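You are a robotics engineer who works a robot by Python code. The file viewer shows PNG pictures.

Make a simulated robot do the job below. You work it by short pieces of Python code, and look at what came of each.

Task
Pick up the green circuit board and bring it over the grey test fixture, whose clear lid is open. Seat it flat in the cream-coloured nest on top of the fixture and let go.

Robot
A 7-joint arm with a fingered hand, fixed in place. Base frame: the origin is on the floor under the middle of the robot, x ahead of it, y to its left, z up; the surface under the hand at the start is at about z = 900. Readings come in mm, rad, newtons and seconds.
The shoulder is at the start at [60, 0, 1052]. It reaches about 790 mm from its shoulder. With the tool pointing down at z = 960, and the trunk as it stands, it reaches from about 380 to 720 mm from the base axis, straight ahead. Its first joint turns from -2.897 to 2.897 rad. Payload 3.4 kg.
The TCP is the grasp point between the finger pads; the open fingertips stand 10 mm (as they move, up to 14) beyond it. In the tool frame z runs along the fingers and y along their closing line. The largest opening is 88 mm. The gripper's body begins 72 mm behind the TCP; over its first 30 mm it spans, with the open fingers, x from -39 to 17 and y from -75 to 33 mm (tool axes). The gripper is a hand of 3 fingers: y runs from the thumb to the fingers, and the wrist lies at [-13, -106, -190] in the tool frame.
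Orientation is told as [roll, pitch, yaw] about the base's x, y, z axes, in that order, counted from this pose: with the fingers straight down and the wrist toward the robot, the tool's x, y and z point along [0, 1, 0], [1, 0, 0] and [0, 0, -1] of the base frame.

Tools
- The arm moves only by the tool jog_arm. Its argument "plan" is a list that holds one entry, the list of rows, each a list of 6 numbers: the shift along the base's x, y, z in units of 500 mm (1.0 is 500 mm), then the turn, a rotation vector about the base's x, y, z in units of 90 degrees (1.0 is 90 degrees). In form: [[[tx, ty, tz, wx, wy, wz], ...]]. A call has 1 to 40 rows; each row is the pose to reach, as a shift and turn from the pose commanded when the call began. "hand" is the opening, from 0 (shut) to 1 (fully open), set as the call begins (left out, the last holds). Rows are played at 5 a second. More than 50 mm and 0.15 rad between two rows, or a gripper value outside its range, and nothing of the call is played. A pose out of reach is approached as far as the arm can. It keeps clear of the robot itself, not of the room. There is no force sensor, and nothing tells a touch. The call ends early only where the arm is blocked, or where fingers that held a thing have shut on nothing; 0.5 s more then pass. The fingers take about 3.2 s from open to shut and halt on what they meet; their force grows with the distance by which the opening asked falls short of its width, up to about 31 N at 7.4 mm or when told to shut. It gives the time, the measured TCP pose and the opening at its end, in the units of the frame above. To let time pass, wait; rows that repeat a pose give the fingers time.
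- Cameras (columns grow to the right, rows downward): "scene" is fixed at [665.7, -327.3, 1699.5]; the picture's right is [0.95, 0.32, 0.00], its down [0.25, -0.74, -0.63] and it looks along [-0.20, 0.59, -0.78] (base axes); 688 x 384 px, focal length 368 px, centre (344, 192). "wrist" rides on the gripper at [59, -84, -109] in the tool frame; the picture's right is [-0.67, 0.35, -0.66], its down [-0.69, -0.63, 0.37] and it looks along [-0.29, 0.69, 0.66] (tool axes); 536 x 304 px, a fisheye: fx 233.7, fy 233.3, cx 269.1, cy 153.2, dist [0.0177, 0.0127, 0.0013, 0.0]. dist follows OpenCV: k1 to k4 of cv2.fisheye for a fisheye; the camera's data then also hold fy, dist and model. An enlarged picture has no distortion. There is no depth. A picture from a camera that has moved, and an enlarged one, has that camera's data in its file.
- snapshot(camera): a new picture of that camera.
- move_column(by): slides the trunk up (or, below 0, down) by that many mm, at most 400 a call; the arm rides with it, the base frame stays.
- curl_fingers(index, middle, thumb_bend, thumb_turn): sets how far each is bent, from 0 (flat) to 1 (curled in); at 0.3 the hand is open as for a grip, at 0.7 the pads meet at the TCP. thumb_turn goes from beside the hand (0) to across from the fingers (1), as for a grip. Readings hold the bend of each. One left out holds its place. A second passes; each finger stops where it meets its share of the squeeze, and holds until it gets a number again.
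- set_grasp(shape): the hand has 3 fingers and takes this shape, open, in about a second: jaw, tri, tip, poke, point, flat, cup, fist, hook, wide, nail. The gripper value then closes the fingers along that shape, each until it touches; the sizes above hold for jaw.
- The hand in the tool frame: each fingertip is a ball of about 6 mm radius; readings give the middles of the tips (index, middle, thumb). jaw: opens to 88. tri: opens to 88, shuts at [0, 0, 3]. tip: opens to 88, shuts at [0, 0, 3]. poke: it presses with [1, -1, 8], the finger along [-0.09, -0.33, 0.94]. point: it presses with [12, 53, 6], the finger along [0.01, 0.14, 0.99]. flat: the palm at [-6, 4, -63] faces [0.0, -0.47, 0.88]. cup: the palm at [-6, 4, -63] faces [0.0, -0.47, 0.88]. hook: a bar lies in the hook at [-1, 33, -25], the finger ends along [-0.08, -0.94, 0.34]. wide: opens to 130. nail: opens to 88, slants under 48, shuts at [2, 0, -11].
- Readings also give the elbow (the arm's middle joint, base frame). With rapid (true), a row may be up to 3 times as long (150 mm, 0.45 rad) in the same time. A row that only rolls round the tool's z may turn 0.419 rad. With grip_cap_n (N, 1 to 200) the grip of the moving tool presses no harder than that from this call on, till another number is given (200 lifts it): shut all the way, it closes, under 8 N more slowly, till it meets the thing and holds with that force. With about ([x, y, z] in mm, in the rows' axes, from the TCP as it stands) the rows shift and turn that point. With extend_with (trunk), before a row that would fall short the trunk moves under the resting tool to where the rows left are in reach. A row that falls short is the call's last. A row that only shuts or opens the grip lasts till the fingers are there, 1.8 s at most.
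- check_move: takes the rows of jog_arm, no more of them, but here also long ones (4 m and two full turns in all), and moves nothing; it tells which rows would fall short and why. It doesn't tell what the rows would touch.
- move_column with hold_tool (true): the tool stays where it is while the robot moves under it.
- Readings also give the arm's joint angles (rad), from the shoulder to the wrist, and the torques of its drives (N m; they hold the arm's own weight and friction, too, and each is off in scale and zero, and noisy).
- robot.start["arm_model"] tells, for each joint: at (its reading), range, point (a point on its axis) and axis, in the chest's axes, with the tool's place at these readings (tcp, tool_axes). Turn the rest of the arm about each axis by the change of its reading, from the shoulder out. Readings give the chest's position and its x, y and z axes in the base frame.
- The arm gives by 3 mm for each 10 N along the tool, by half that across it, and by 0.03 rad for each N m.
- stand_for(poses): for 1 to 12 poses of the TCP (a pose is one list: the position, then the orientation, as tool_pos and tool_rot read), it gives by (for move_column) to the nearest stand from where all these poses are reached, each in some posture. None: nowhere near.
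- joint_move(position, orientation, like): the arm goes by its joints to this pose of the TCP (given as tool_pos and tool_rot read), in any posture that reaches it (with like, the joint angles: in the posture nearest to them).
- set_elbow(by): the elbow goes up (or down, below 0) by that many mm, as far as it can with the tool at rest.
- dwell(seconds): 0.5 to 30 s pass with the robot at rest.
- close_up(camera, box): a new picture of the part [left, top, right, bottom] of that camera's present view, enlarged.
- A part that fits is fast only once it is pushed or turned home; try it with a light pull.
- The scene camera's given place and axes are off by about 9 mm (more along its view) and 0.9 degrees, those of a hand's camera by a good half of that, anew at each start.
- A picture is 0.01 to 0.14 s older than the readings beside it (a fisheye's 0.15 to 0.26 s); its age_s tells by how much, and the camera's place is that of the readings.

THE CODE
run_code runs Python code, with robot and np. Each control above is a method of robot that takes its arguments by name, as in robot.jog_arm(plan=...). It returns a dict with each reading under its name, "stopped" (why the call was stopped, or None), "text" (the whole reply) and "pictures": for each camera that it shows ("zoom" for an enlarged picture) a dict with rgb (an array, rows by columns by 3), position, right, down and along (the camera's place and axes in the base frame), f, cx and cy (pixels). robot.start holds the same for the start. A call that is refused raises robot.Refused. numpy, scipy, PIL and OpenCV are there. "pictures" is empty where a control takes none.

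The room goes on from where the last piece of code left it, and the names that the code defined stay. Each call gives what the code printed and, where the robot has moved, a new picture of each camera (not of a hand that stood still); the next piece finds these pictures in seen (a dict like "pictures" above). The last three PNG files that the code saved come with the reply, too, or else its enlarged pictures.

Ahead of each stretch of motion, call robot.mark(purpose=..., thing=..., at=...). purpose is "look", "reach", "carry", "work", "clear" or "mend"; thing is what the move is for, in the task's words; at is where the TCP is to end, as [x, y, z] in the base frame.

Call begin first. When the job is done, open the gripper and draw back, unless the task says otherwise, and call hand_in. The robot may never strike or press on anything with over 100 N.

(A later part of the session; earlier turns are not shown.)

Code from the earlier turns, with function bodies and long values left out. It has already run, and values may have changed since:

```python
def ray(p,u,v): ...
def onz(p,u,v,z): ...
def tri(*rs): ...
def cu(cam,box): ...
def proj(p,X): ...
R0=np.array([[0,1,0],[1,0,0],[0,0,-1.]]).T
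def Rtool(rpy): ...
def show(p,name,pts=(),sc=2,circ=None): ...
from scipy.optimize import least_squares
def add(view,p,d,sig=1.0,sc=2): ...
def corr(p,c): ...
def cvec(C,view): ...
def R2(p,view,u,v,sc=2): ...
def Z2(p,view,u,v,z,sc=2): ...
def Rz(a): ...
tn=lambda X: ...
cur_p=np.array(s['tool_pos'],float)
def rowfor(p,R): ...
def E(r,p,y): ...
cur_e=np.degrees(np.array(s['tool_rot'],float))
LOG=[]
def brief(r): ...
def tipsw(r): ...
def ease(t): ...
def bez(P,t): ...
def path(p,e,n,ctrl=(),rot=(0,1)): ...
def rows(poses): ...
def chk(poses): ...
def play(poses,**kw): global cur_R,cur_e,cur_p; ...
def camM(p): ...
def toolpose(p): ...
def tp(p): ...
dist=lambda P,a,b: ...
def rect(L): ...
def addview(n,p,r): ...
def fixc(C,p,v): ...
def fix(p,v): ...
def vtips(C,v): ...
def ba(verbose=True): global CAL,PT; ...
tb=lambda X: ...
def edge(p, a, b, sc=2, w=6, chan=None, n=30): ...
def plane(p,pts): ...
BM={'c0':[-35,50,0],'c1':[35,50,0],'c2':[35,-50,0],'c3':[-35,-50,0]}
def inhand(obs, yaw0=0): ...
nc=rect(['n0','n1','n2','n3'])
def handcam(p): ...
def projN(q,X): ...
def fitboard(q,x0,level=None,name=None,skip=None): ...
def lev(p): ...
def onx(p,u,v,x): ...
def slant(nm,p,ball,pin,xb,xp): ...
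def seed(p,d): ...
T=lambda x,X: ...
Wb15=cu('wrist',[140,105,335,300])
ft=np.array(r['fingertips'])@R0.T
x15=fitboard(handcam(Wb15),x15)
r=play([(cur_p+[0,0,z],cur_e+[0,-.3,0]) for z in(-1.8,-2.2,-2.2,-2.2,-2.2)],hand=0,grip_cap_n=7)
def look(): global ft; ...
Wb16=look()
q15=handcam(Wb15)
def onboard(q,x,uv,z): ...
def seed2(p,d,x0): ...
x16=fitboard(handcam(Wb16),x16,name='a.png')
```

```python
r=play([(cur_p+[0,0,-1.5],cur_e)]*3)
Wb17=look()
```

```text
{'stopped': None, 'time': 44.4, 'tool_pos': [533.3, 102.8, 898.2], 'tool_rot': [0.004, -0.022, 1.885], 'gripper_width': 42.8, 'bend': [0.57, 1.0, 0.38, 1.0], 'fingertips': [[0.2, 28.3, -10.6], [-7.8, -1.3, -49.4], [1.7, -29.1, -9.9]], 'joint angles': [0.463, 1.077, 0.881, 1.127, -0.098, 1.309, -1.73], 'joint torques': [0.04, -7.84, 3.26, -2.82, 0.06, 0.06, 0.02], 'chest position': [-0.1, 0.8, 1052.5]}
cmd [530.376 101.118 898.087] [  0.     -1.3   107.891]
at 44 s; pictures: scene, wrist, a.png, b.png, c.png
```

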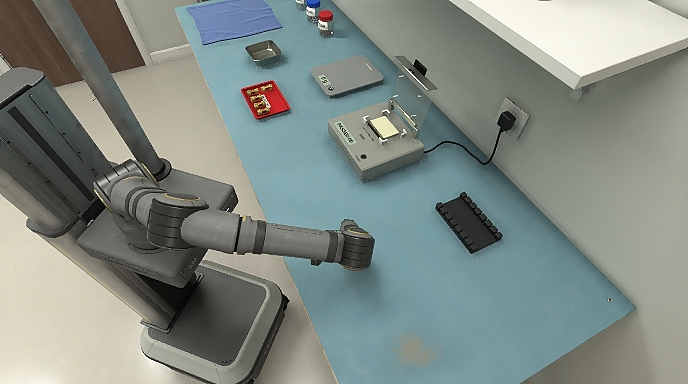

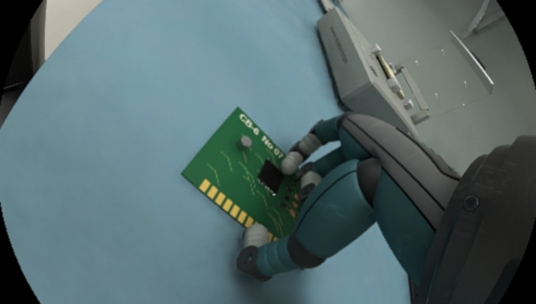

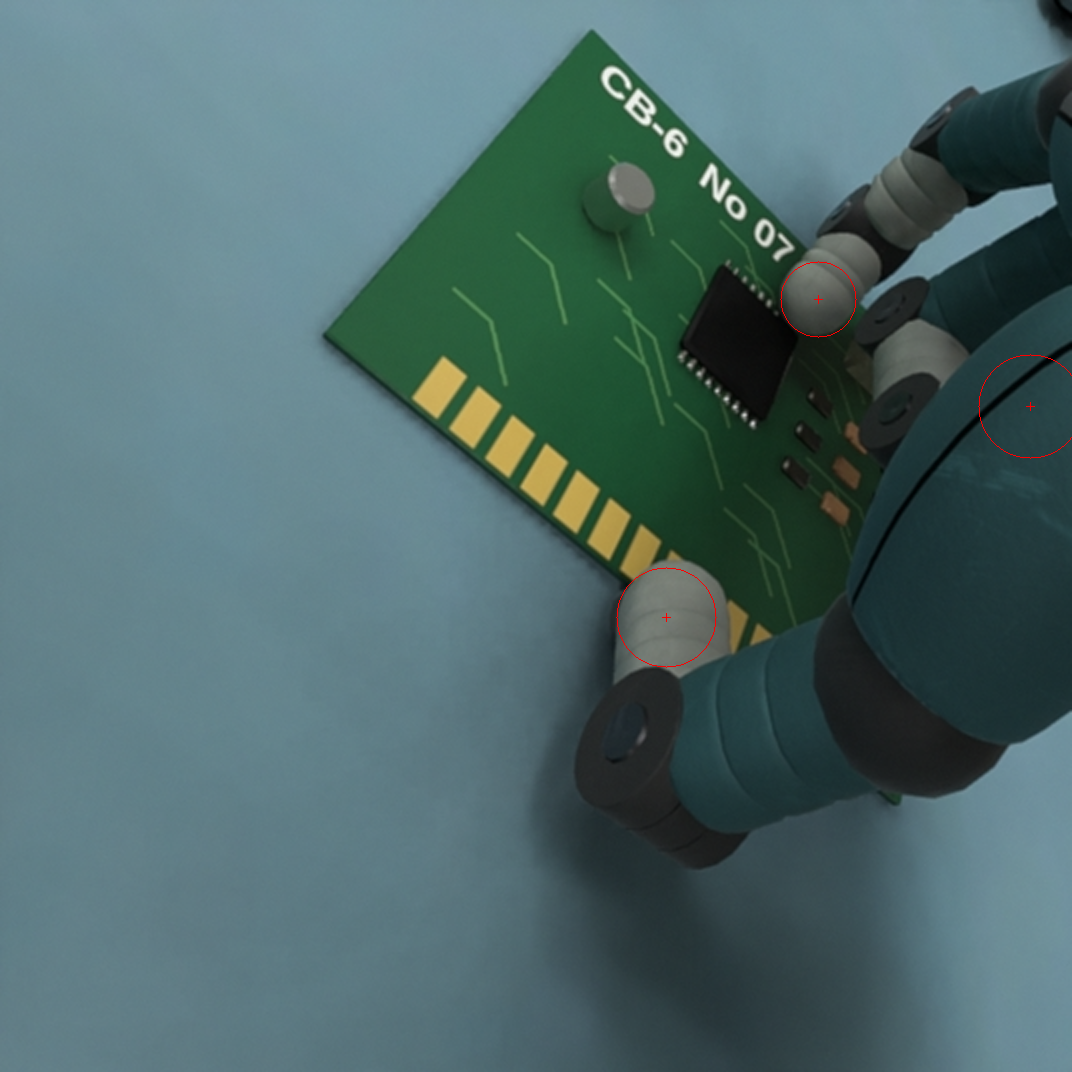

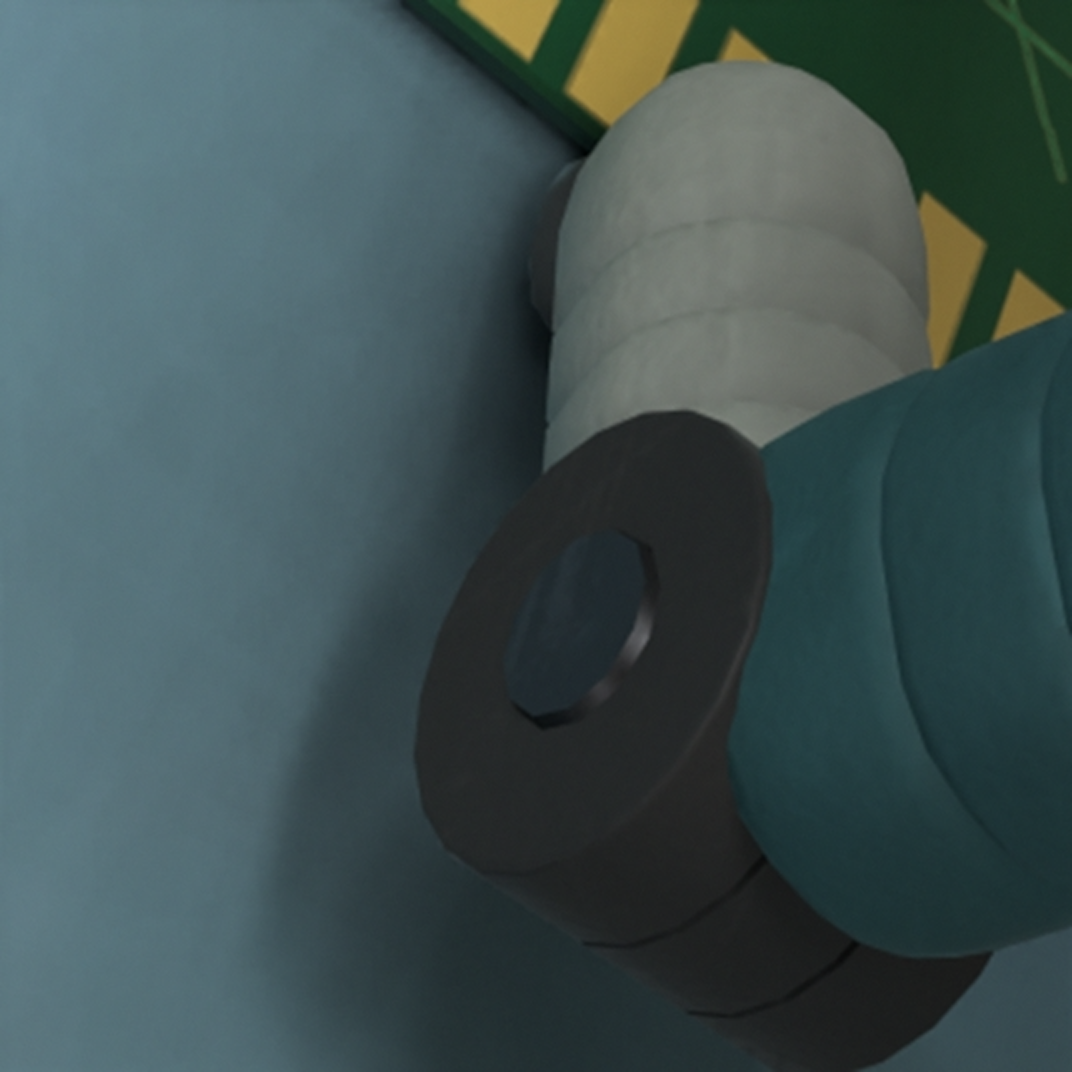

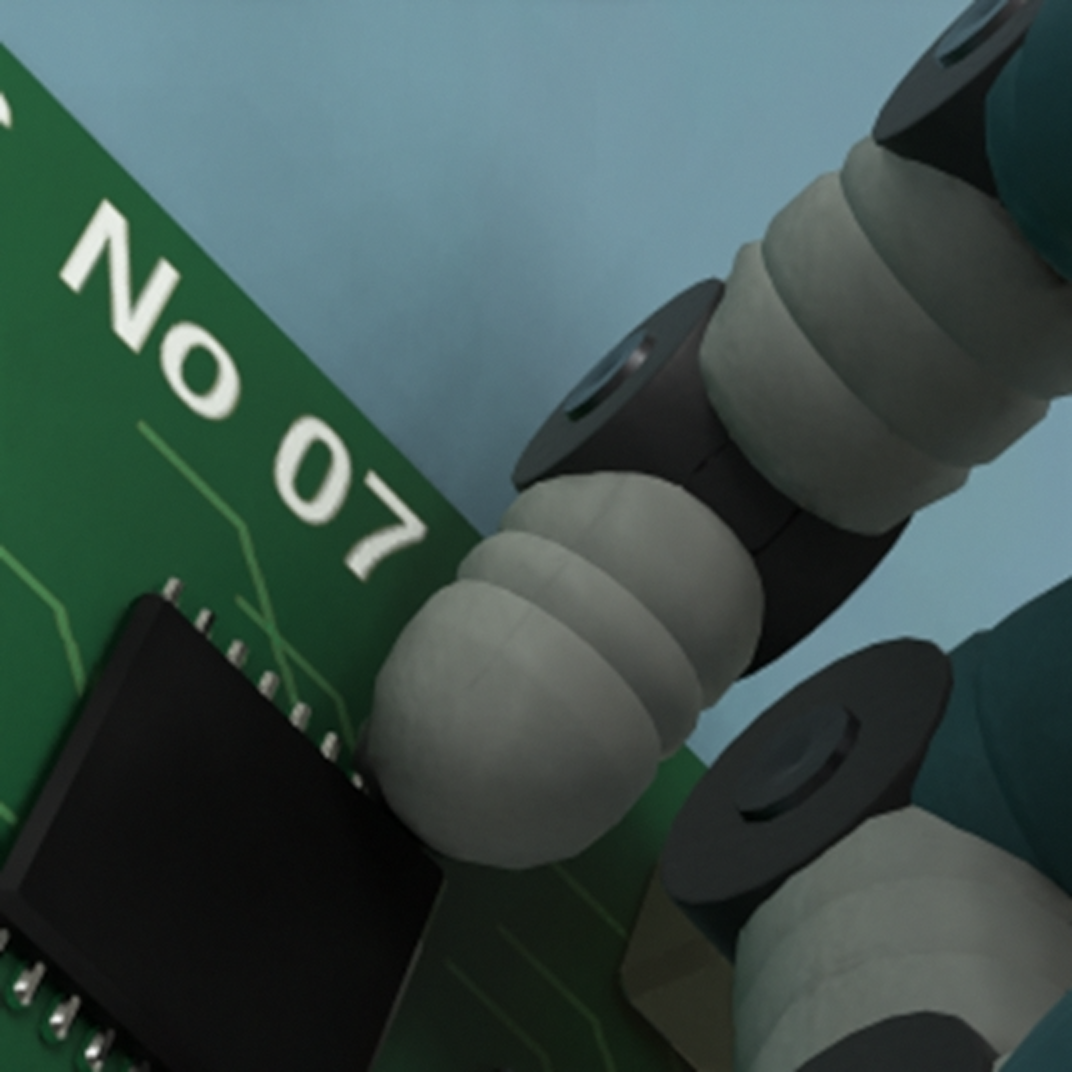

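```python
x17=seed2(Wb17,{'c3':(592,29),'c2':(325,333),'c1':(899,805),'cap':(631,188),'g13':(439,387),'o1':(836,509),'g8':(610,528)},x15)
pl=nc+Rz(45.2)@[-9,-2.6,0]+[0,0,-1.5]
robot.mark(purpose='carry',thing='green circuit board',at=[float(a) for a in pl])
r=play(path(cur_p+[0,0,14],cur_e,4))
Wb18=look()
```

```text
[  9.423   2.837   3.22    0.415  -1.733 180.33 ] [-0.1  0.   0.4 -1.1  0.3 -0.6  0.3  0.1 -0.1  0.7  0.2 -0.1 -0.9  1.1]
{'stopped': None, 'time': 45.6, 'tool_pos': [532.5, 102.7, 911.4], 'tool_rot': [0.006, -0.02, 1.886], 'gripper_width': 43.2, 'bend': [0.57, 1.0, 0.38, 1.0], 'fingertips': [[0.9, 27.8, -9.9], [-7.8, -1.3, -49.4], [1.7, -29.1, -9.9]], 'joint angles': [0.461, 1.054, 0.888, 1.121, -0.091, 1.33, -1.716], 'joint torques': [-0.27, -8.92, 4.08, -3.19, 0.41, 0.16, 0.17], 'chest position': [0.1, 0.9, 1052.4]}
cmd [530.376 101.118 912.087] [  0.     -1.3   107.891]
at 46 s; pictures: scene, wrist, a.png, b.png, c.png
```

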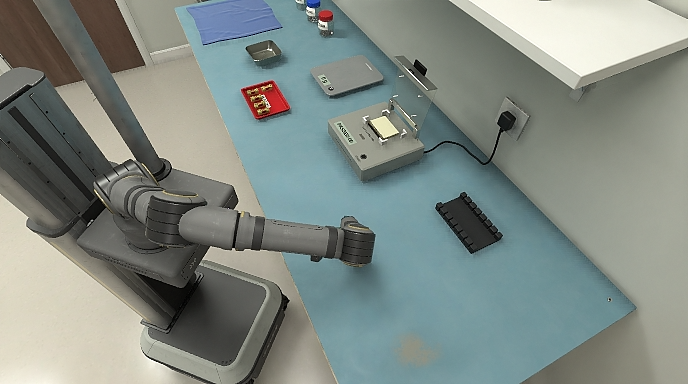

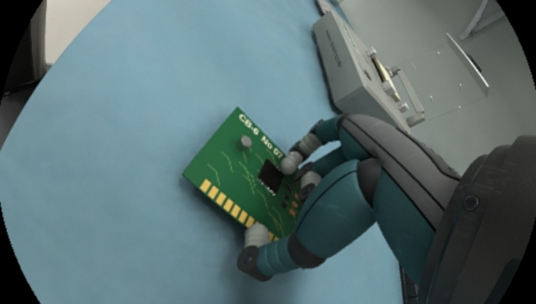

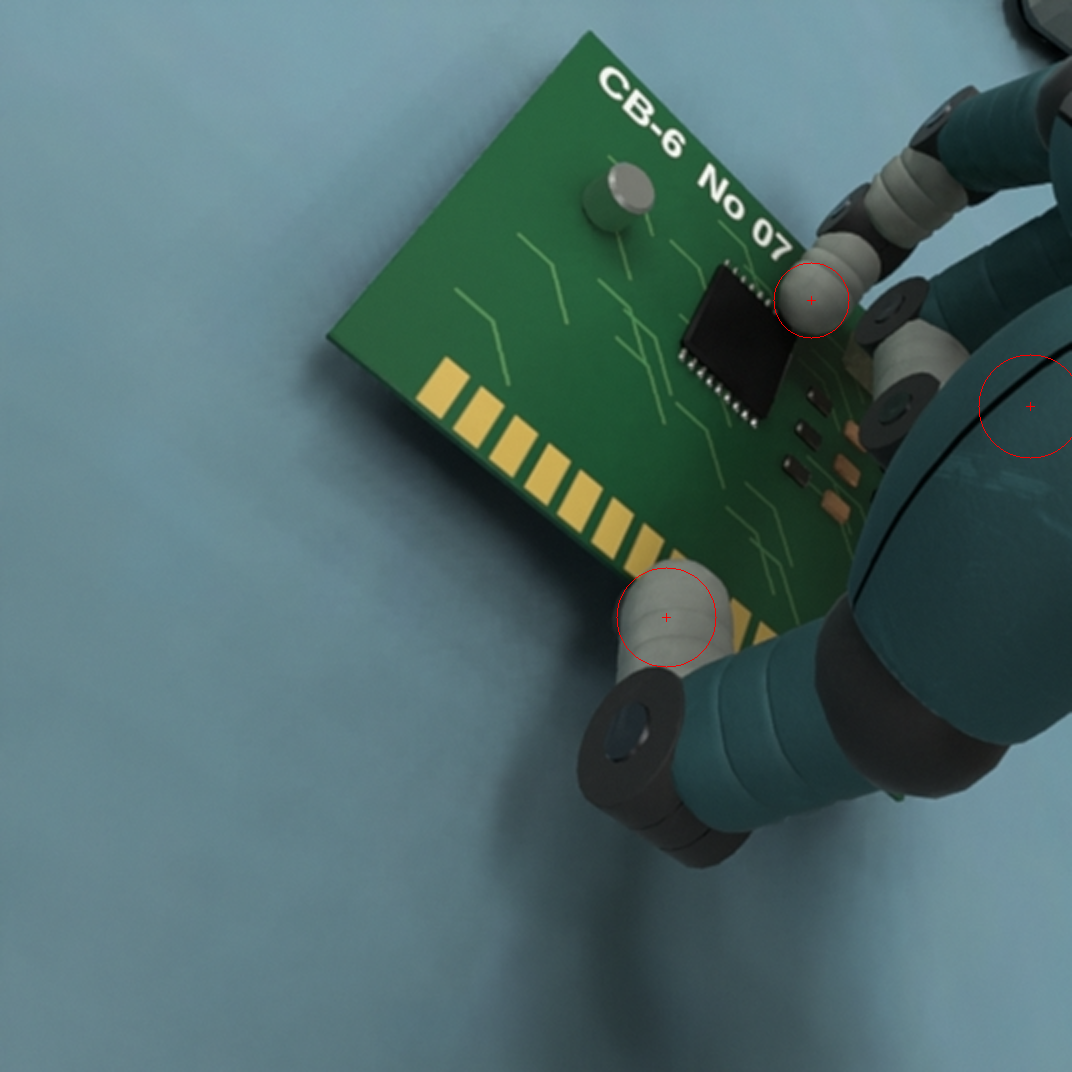

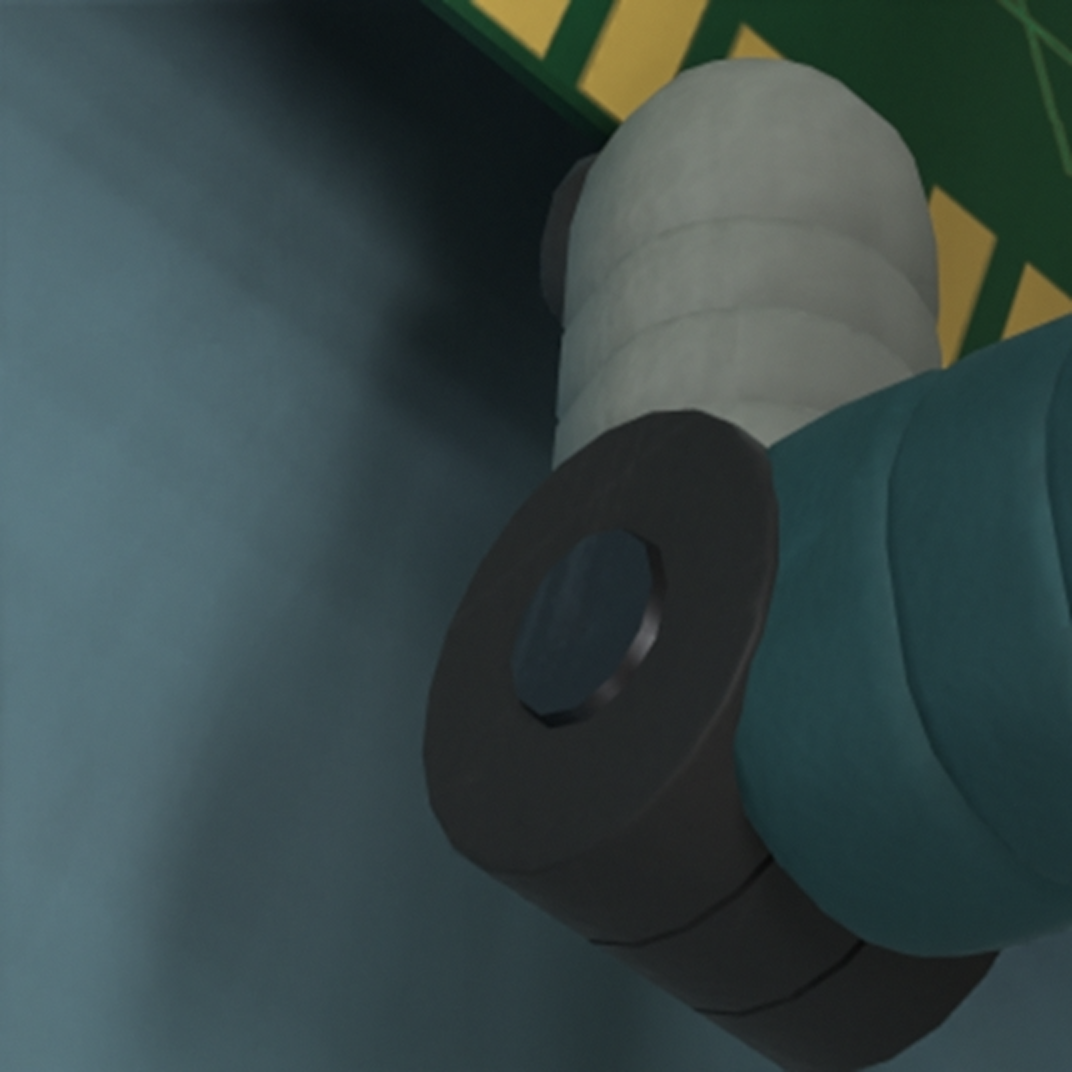

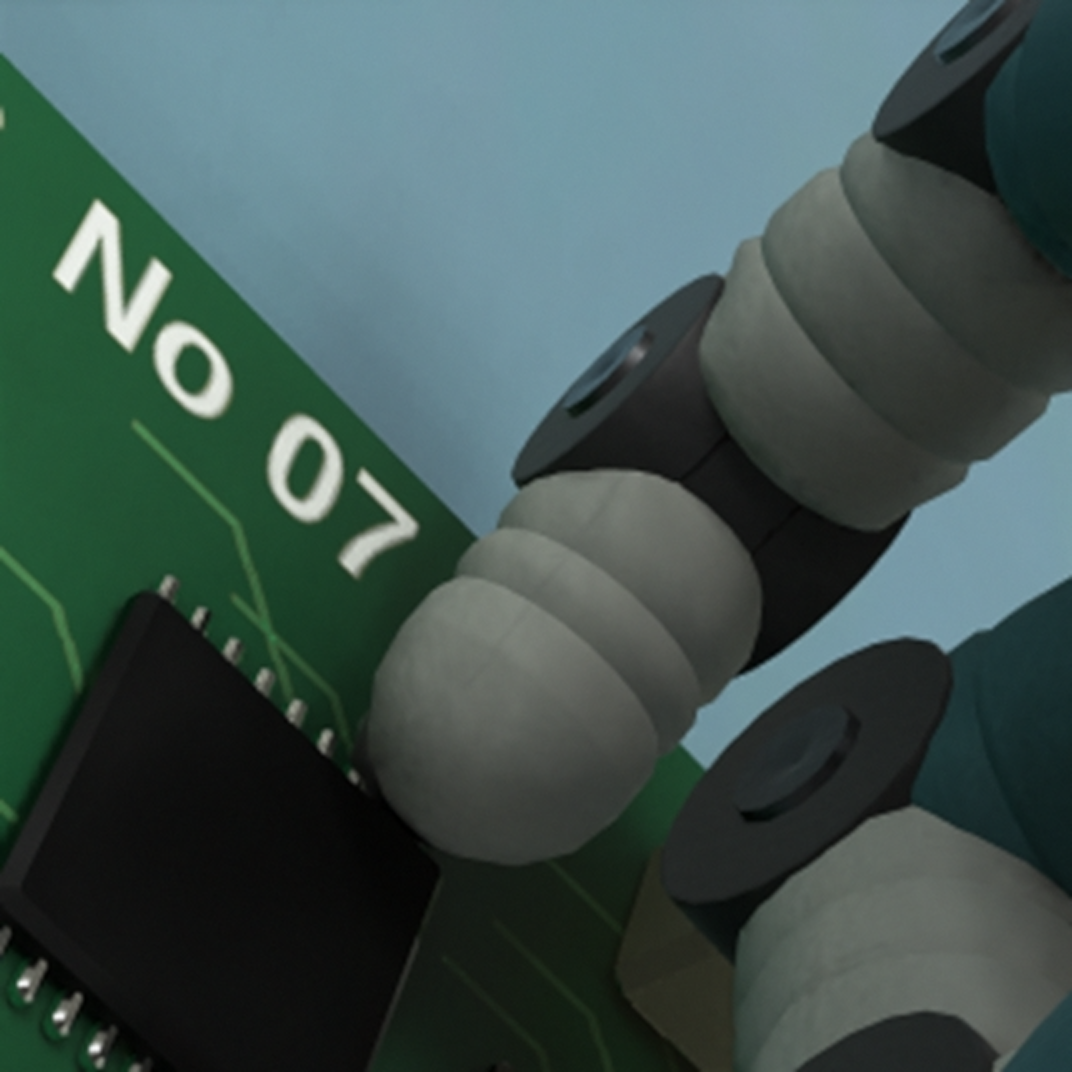

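```python
x18=seed2(Wb18,{'c3':(590,30),'c2':(328,334),'c1':(902,802),'cap':(631,188),'g13':(442,388),'o1':(837,507),'g8':(613,528)},x17)
hv=nc+Rz(45.2)@[-9.3,-2.8,0]+[0,0,17]
chk([(np.array([510,180,935.]),np.array([0,-1.7,75])),(np.array([505,260,1000.]),np.array([0,-2,60])),(hv,np.array([0,-2,45.2])),(hv-[0,0,20],np.array([0,-2,45.2]))])
r=play(path([512,175,930],[0,-1.7,76],9))
Wb19=cu('wrist',[140,105,335,300]);show(Wb19,'a.png')
```

```text
[  9.684   2.742   3.106   0.35   -2.241 180.675] [-0.1 -0.1  0.3 -1.   0.4 -0.6  0.3  0.1 -0.1  0.6  0.1  0.1 -0.8  0.9]
every row is in reach
fingertips at the last pose, as now bent (base frame): [[537.0, 477.0, 977.0], [521.0, 448.0, 1015.0], [496.0, 436.0, 975.0]]
{'stopped': 'stopped in row 5: the held thing left the tool; the commanded pose is now the measured one', 'time': 47.0, 'tool_pos': [524.3, 133.5, 918.2], 'tool_rot': [-0.002, -0.021, 1.655], 'gripper_width': 27.4, 'bend': [0.71, 0.93, 0.46, 1.0], 'fingertips': [[2.8, 17.0, -11.3], [-8.3, -3.0, -40.0], [1.7, -22.4, -12.3]], 'joint angles': [0.517, 0.922, 0.902, 1.358, -0.01, 1.066, -1.524], 'joint torques': [-0.36, -7.56, 4.29, -3.14, 0.41, 0.07, 0.18], 'chest position': [0.0, 0.9, 1052.4]}
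cmd [512. 175. 930.] [ 0.  -1.7 76. ]
time: 47.0
tool_pos: [524.3, 133.5, 918.2]
tool_rot: [-0.002, -0.021, 1.655]
gripper_width: 27.4
shape: nail
bend: [0.71, 0.93, 0.46, 1.0]
fingertips: [[2.8, 17.0, -11.3], [-8.3, -3.0, -40.0], [1.7, -22.4, -12.3]]
joint angles: [0.517, 0.922, 0.902, 1.358, -0.01, 1.066, -1.524]
joint torques: [-0.36, -7.56, 4.29, -3.14, 0.41, 0.07, 0.18]
elbow: [264.1, -84.9, 1192.5]
joints allow a turn about the tool's z of: [3.84, -0.873]
trunk travel left (down, up): [-525.0, 65.0]
chest position: [0.0, 0.9, 1052.4]
chest axes: [[1.0, 0.0, 0.0], [0.0, 1.0, -0.0005], [0.0, 0.0005, 1.0]]
stopped in row 5: the held thing left the tool; the commanded pose is now the measured one
at 47 s; pictures: scene, wrist, a.png
```

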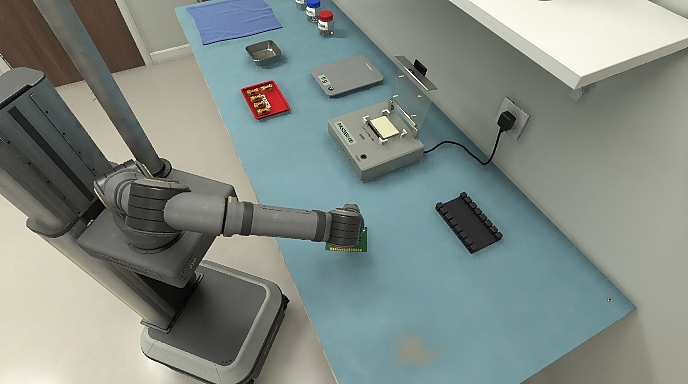

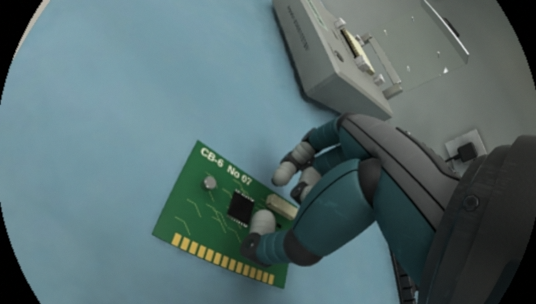

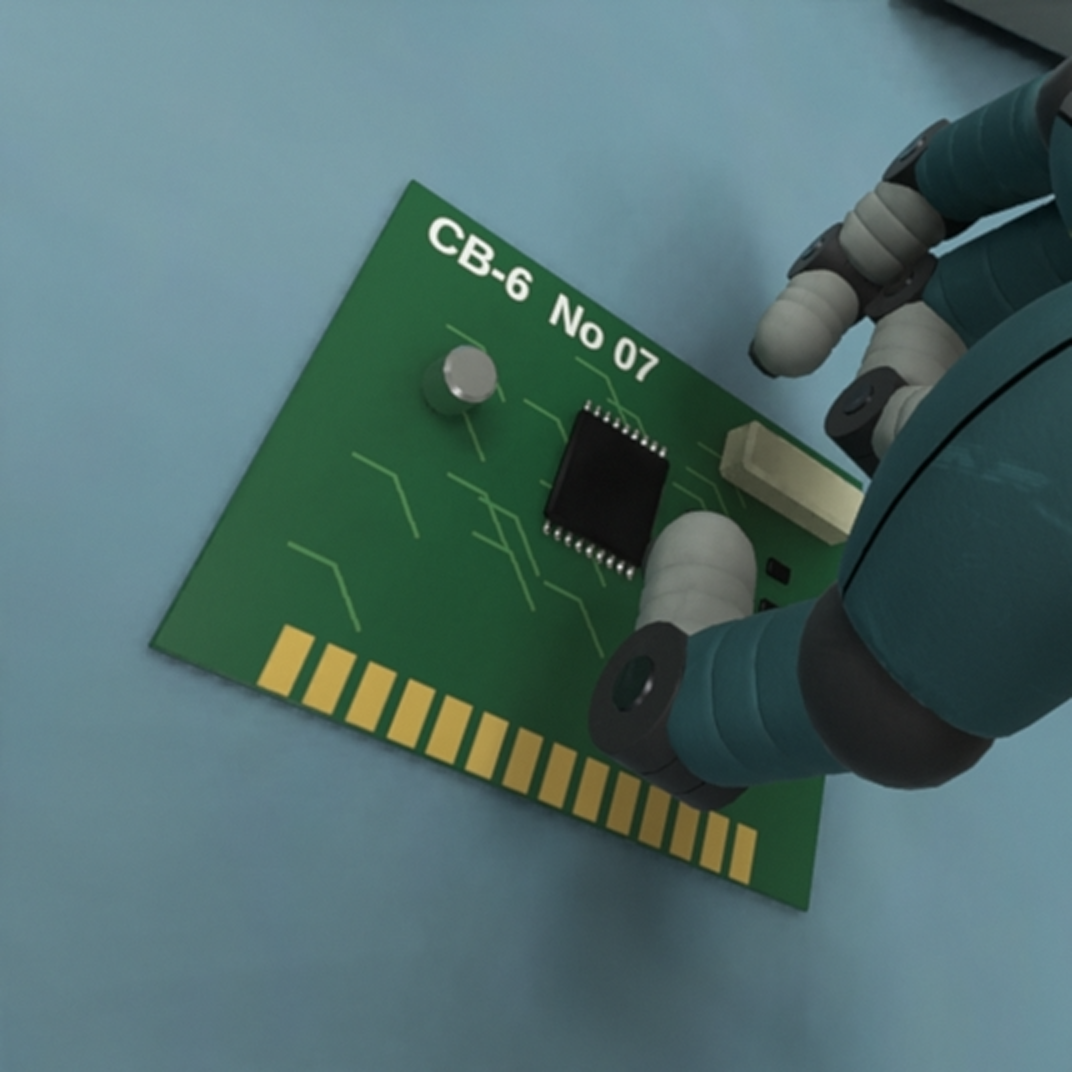

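```python
cur_p=np.array(r['tool_pos'],float);cur_e=np.degrees(np.array(r['tool_rot'],float));cur_R=E(*cur_e)
x19=seed2(Wb19,{'c3':(414,179),'c2':(150,645),'c1':(809,911),'cap':(470,375),'g13':(286,660),'g8':(485,746)},[-10,0,-17,0,0,193])
x19=seed(Wb19,{'c3':(414,179),'c2':(150,645),'c1':(809,911),'cap':(470,375),'g13':(286,660),'g8':(485,746)});print(x19)
e=np.array([0,-.4,cur_e[2]+x19[5]-180])
bw=cur_p+E(*cur_e).apply(x19[:3]);print(bw,e)
tg=bw-Rz(e[2])@[0.2,2.0,0]+[0,0,11]
robot.mark(purpose='mend',thing='green circuit board',at=[float(tg[0]),float(tg[1]),902])
r=play(path(tg,e,9,ctrl=[tg+[0,0,8],tg+[0,0,8]],rot=(0,.8)),hand=0.69)
Wb20=look()
```

```text
[-11.447   0.279 -16.851   0.591  -0.437 190.97 ] [ 0.1  0.3 -0.  -0.4 -0.1 -0.2  0.3 -0.3 -0.5  0.7  0.4 -0.1]
[-11.664   0.462 -16.804  -0.081  -1.433 190.981]
[524.824 122.196 901.154] [  0.     -0.4   105.806]
{'stopped': None, 'time': 49.6, 'tool_pos': [527.1, 121.1, 912.4], 'tool_rot': [0.0, -0.006, 1.841], 'gripper_width': 60.4, 'bend': [0.45, 0.93, 0.38, 1.0], 'fingertips': [[0.6, 35.8, -3.5], [-8.1, -2.5, -38.7], [0.4, -37.1, -3.9]], 'joint angles': [0.461, 1.005, 0.894, 1.208, -0.073, 1.241, -1.656], 'joint torques': [-0.28, -8.13, 3.76, -2.94, 0.33, -0.01, 0.1], 'chest position': [0.1, 0.9, 1052.4]}
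cmd [526.803 122.548 912.154] [  0.     -0.4   105.806]
at 50 s; pictures: scene, wrist, a.png, b.png, c.png
```

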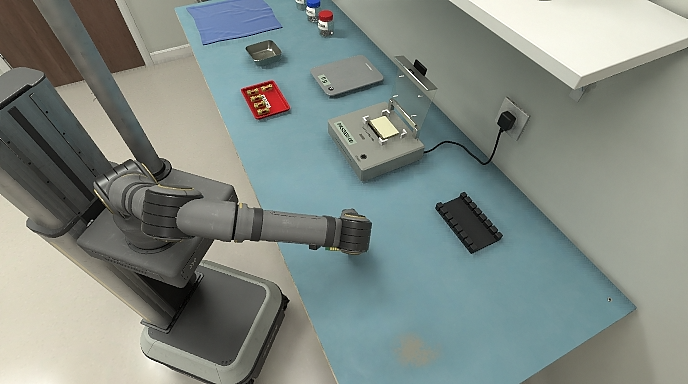

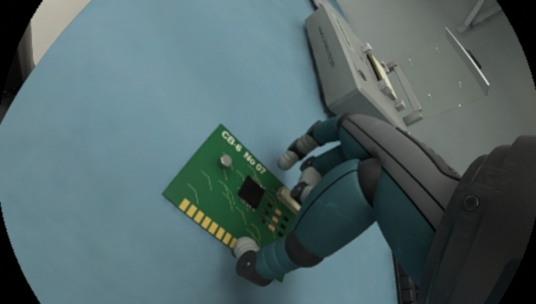

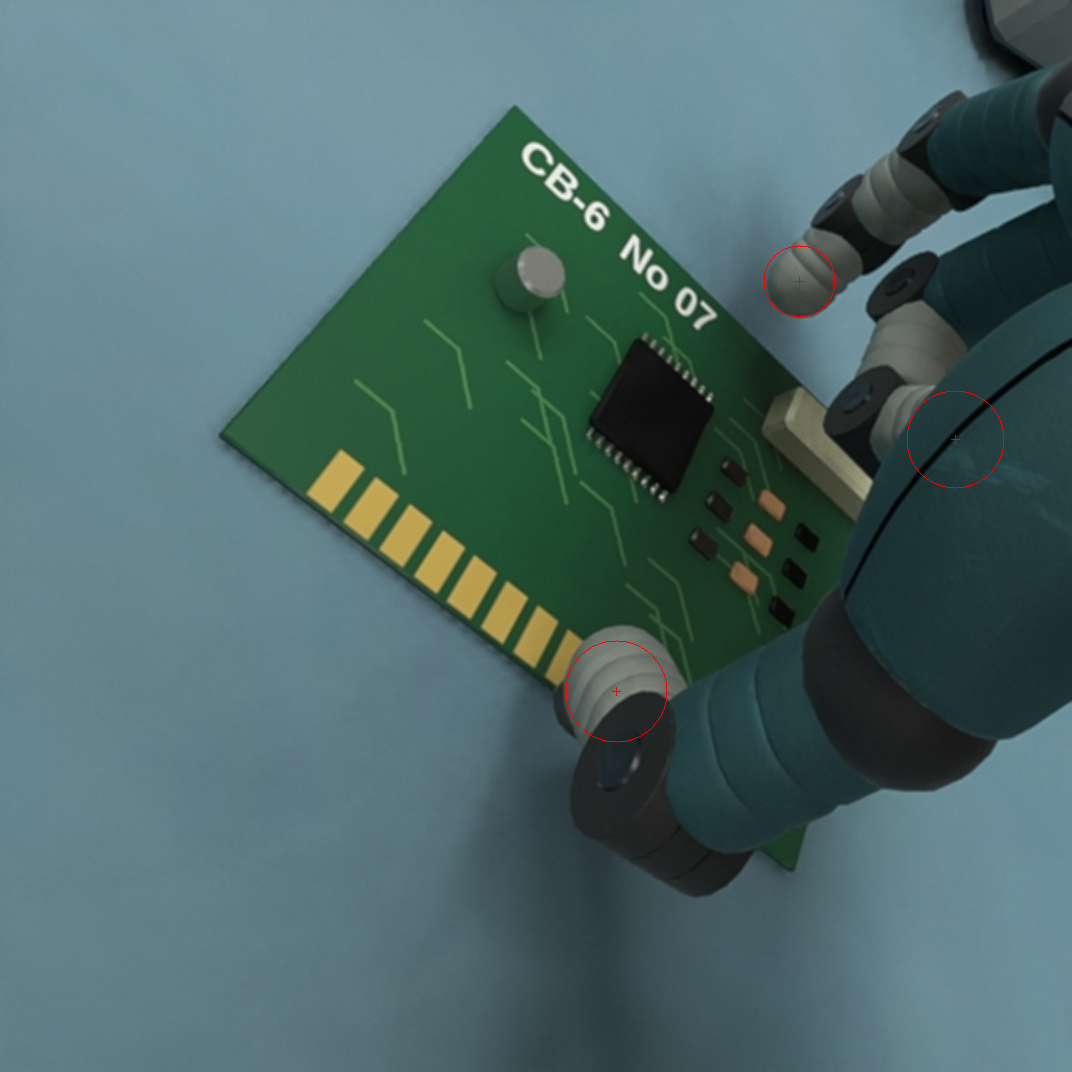

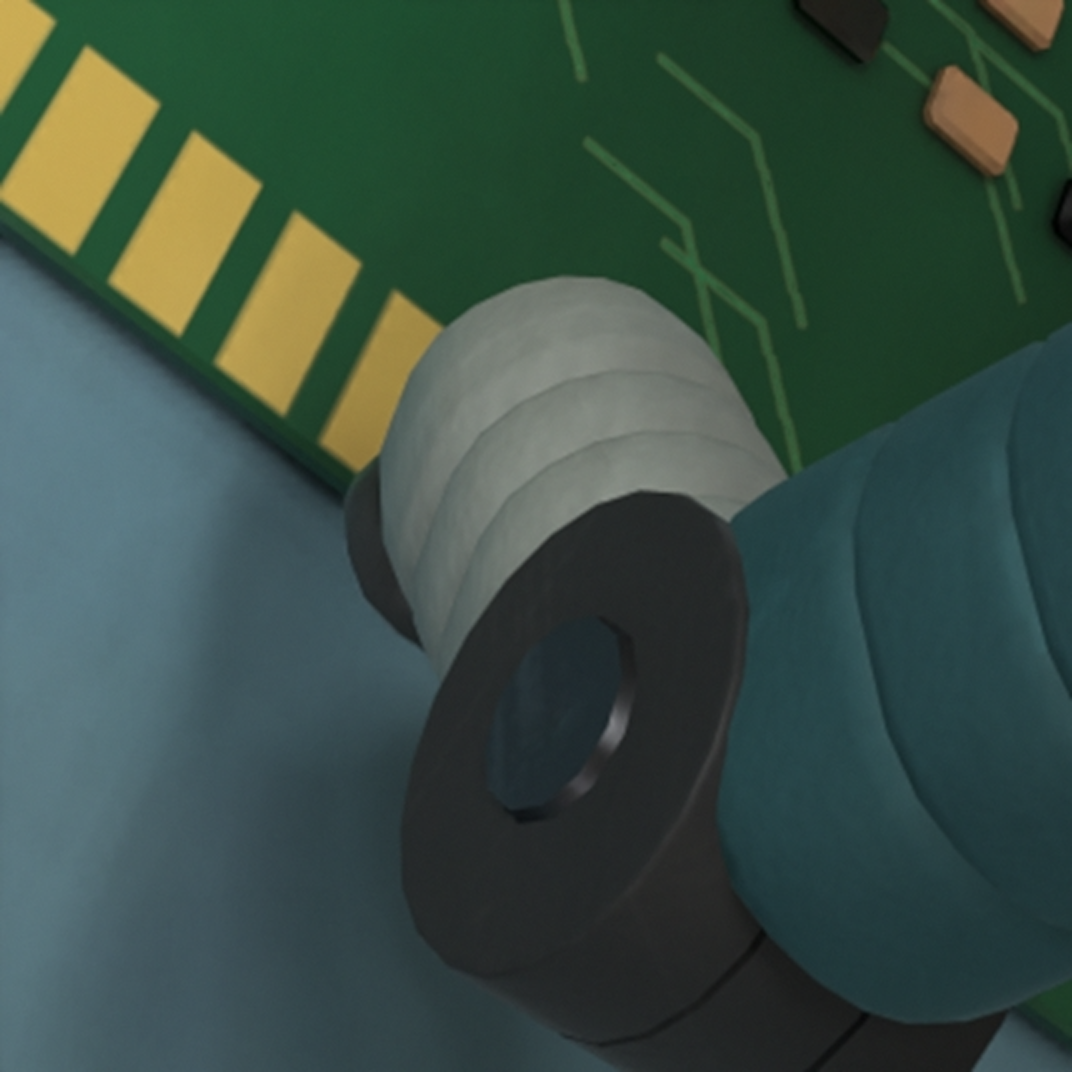

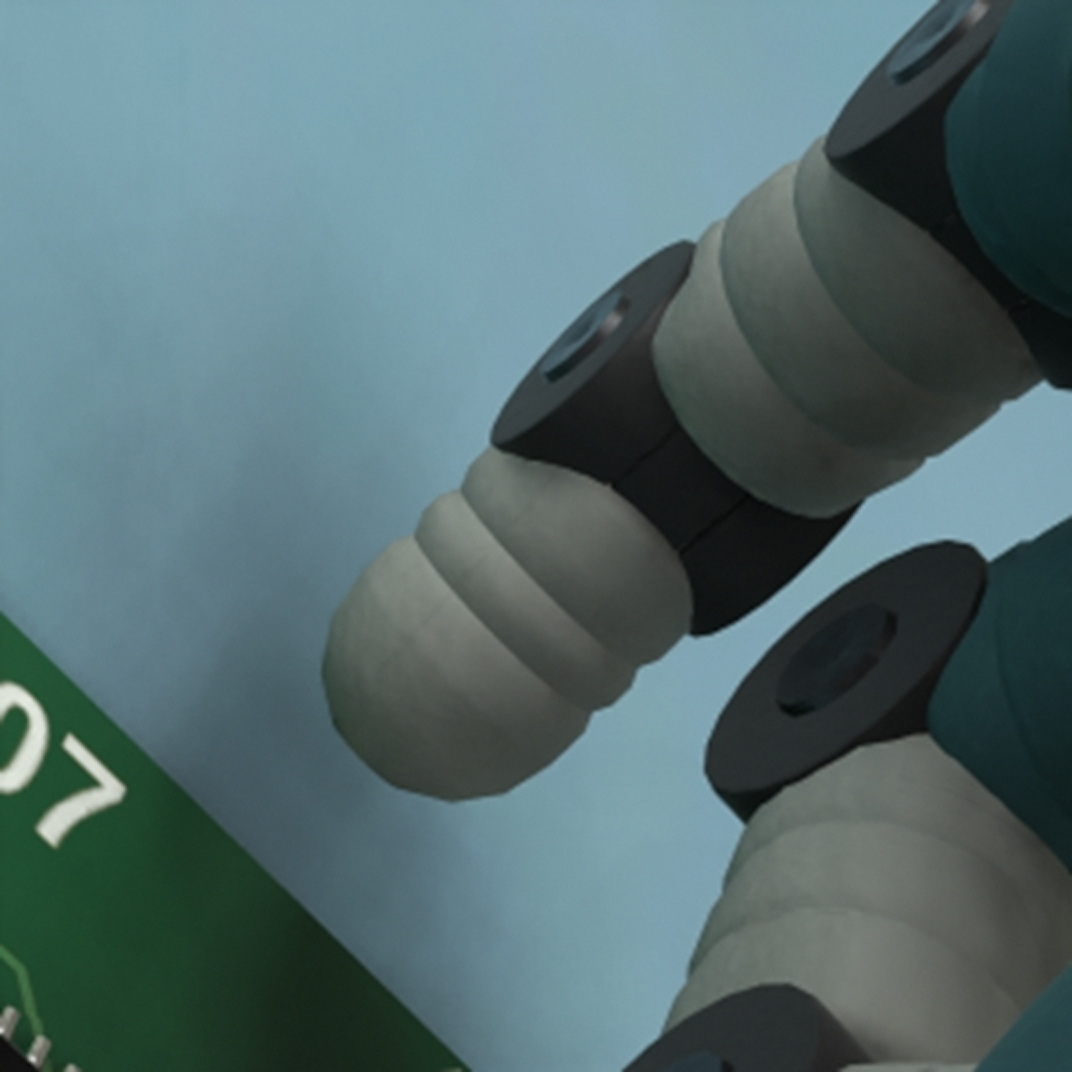

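```python
x20=seed(Wb20,{'c3':(515,105),'c2':(220,434),'c1':(795,872),'cap':(541,271),'g13':(335,481),'g8':(504,613),'o1':(744,578)});print(x20)
e=np.array([0,-.4,cur_e[2]+x20[5]-180])
d=E(*cur_e).apply(x20[:3]-[.7,2.0,0]);print(d)
assert np.abs(d[:2]).max()<4 and -14<d[2]<-8
tg=cur_p+d+[0,0,2.0-5.0]
P=[(np.r_[tg[:2],tg[2]+z],e) for z in(11.5,7.5,4,1.5,0)]
r=play(P)
Wb21=look()
```

```text
[  0.19    2.685 -12.839   0.073  -0.456 180.376]
[ -0.545  -0.591 -12.842]
{'stopped': None, 'time': 50.8, 'tool_pos': [524.2, 119.8, 903.8], 'tool_rot': [-0.007, -0.002, 1.85], 'gripper_width': 60.0, 'bend': [0.45, 0.93, 0.38, 1.0], 'fingertips': [[0.2, 35.6, -4.4], [-8.1, -2.5, -38.7], [0.4, -37.1, -3.9]], 'joint angles': [0.459, 1.019, 0.885, 1.22, -0.082, 1.222, -1.672], 'joint torques': [-1.33, -4.71, 0.44, -0.27, -0.41, -0.29, 0.05], 'chest position': [-1.9, -0.4, 1052.2]}
cmd [526.258 121.957 896.312] [  0.     -0.4   106.182]
at 51 s; pictures: scene, wrist, a.png, b.png, c.png
```

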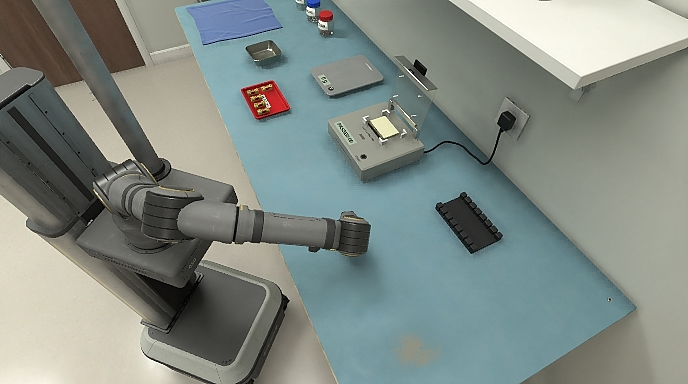

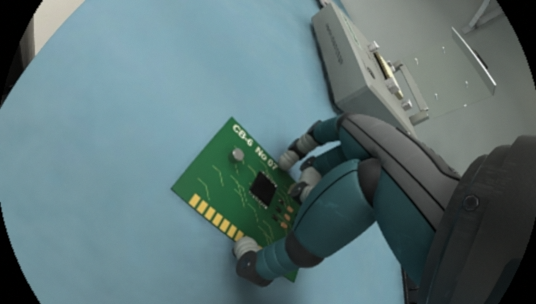

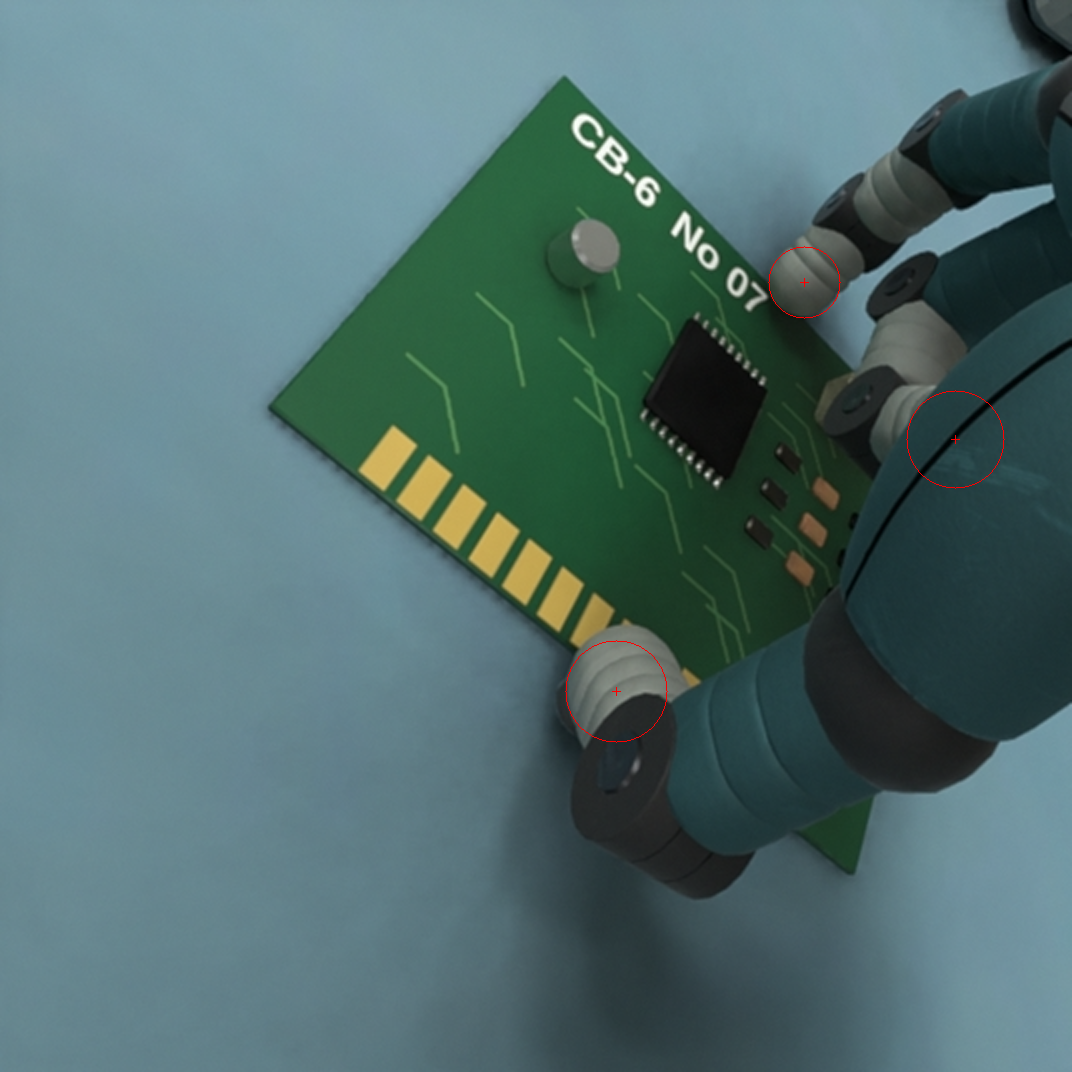

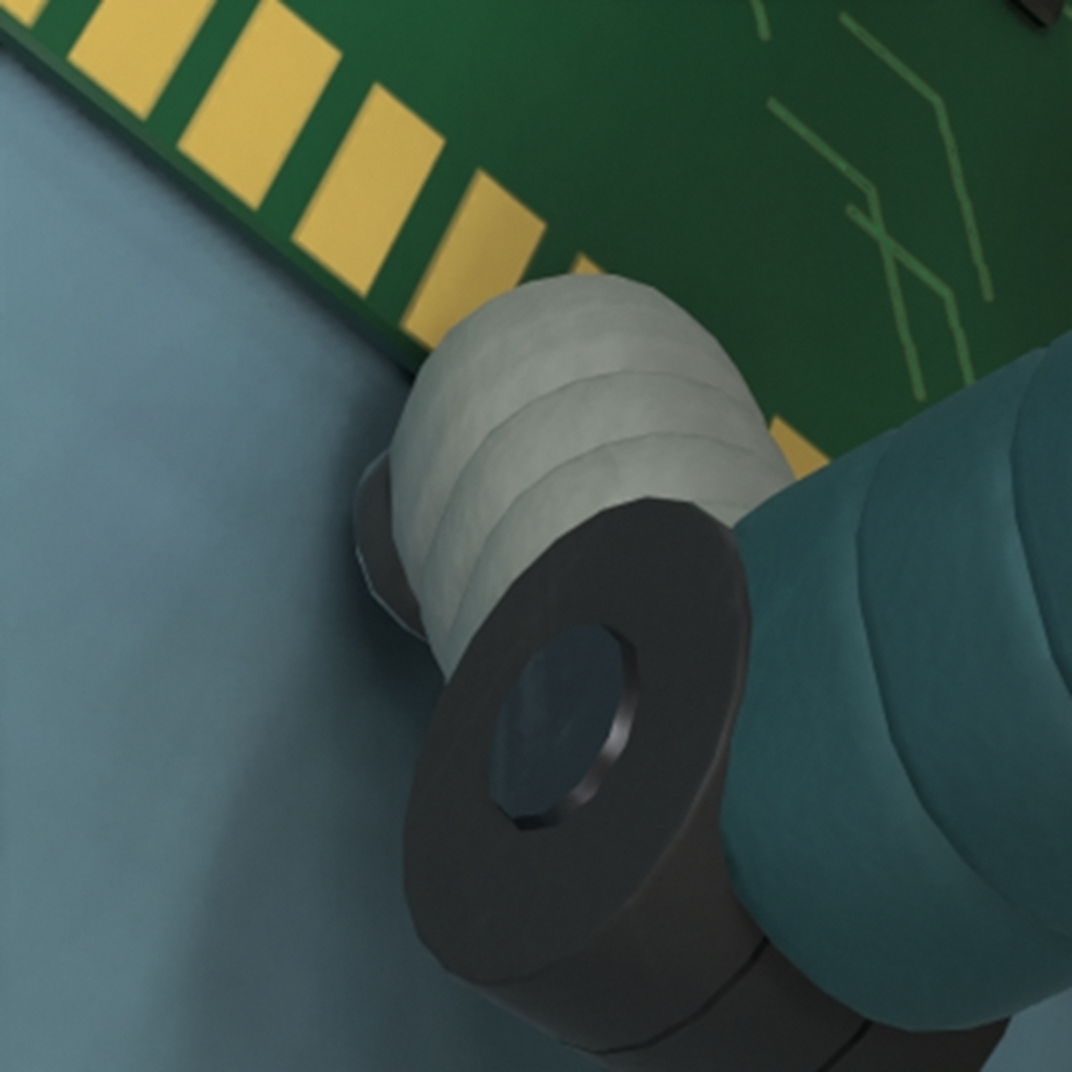

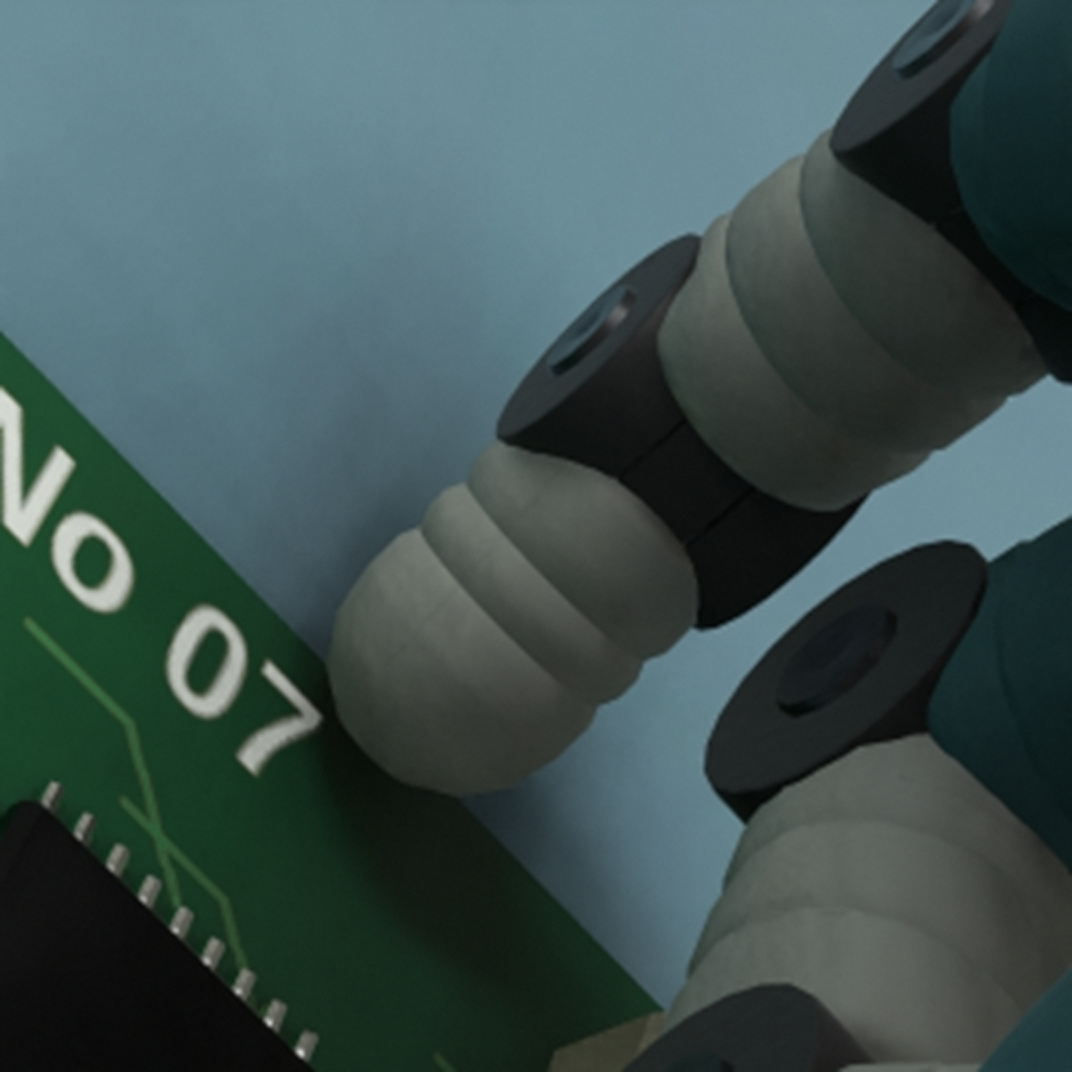

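```python
x21=seed(Wb21,{'c3':(565,75),'c2':(269,407),'c1':(854,875),'cap':(596,245),'g13':(388,458),'g8':(561,599),'o1':(800,568)});print(x21)
print([E(*x21[3:]).inv().apply(t-x21[:3]) for t in ft])
r=play([(cur_p,cur_e)]*4,hand=0,grip_cap_n=5)
Wb22=look()
```

```text
[  1.145   1.253  -1.929  -0.219  -0.245 179.896]
[array([-34.43 ,   0.966,   6.48 ]), array([ 3.802,  9.205, 40.648]), array([38.268,  0.901,  5.669])]
{'stopped': None, 'time': 52.2, 'tool_pos': [525.0, 120.3, 900.4], 'tool_rot': [-0.005, 0.003, 1.85], 'gripper_width': 56.2, 'bend': [0.46, 0.98, 0.38, 1.0], 'fingertips': [[-0.3, 36.6, -6.0], [-9.0, -2.5, -45.7], [1.0, -34.7, -6.5]], 'joint angles': [0.457, 1.019, 0.883, 1.222, -0.086, 1.218, -1.67], 'joint torques': [-0.68, -5.87, 1.92, -1.49, -0.07, -0.09, 0.05], 'chest position': [-1.5, -0.2, 1052.0]}
cmd [526.258 121.957 896.312] [  0.     -0.4   106.182]
at 52 s; pictures: scene, wrist, a.png, b.png, c.png
```

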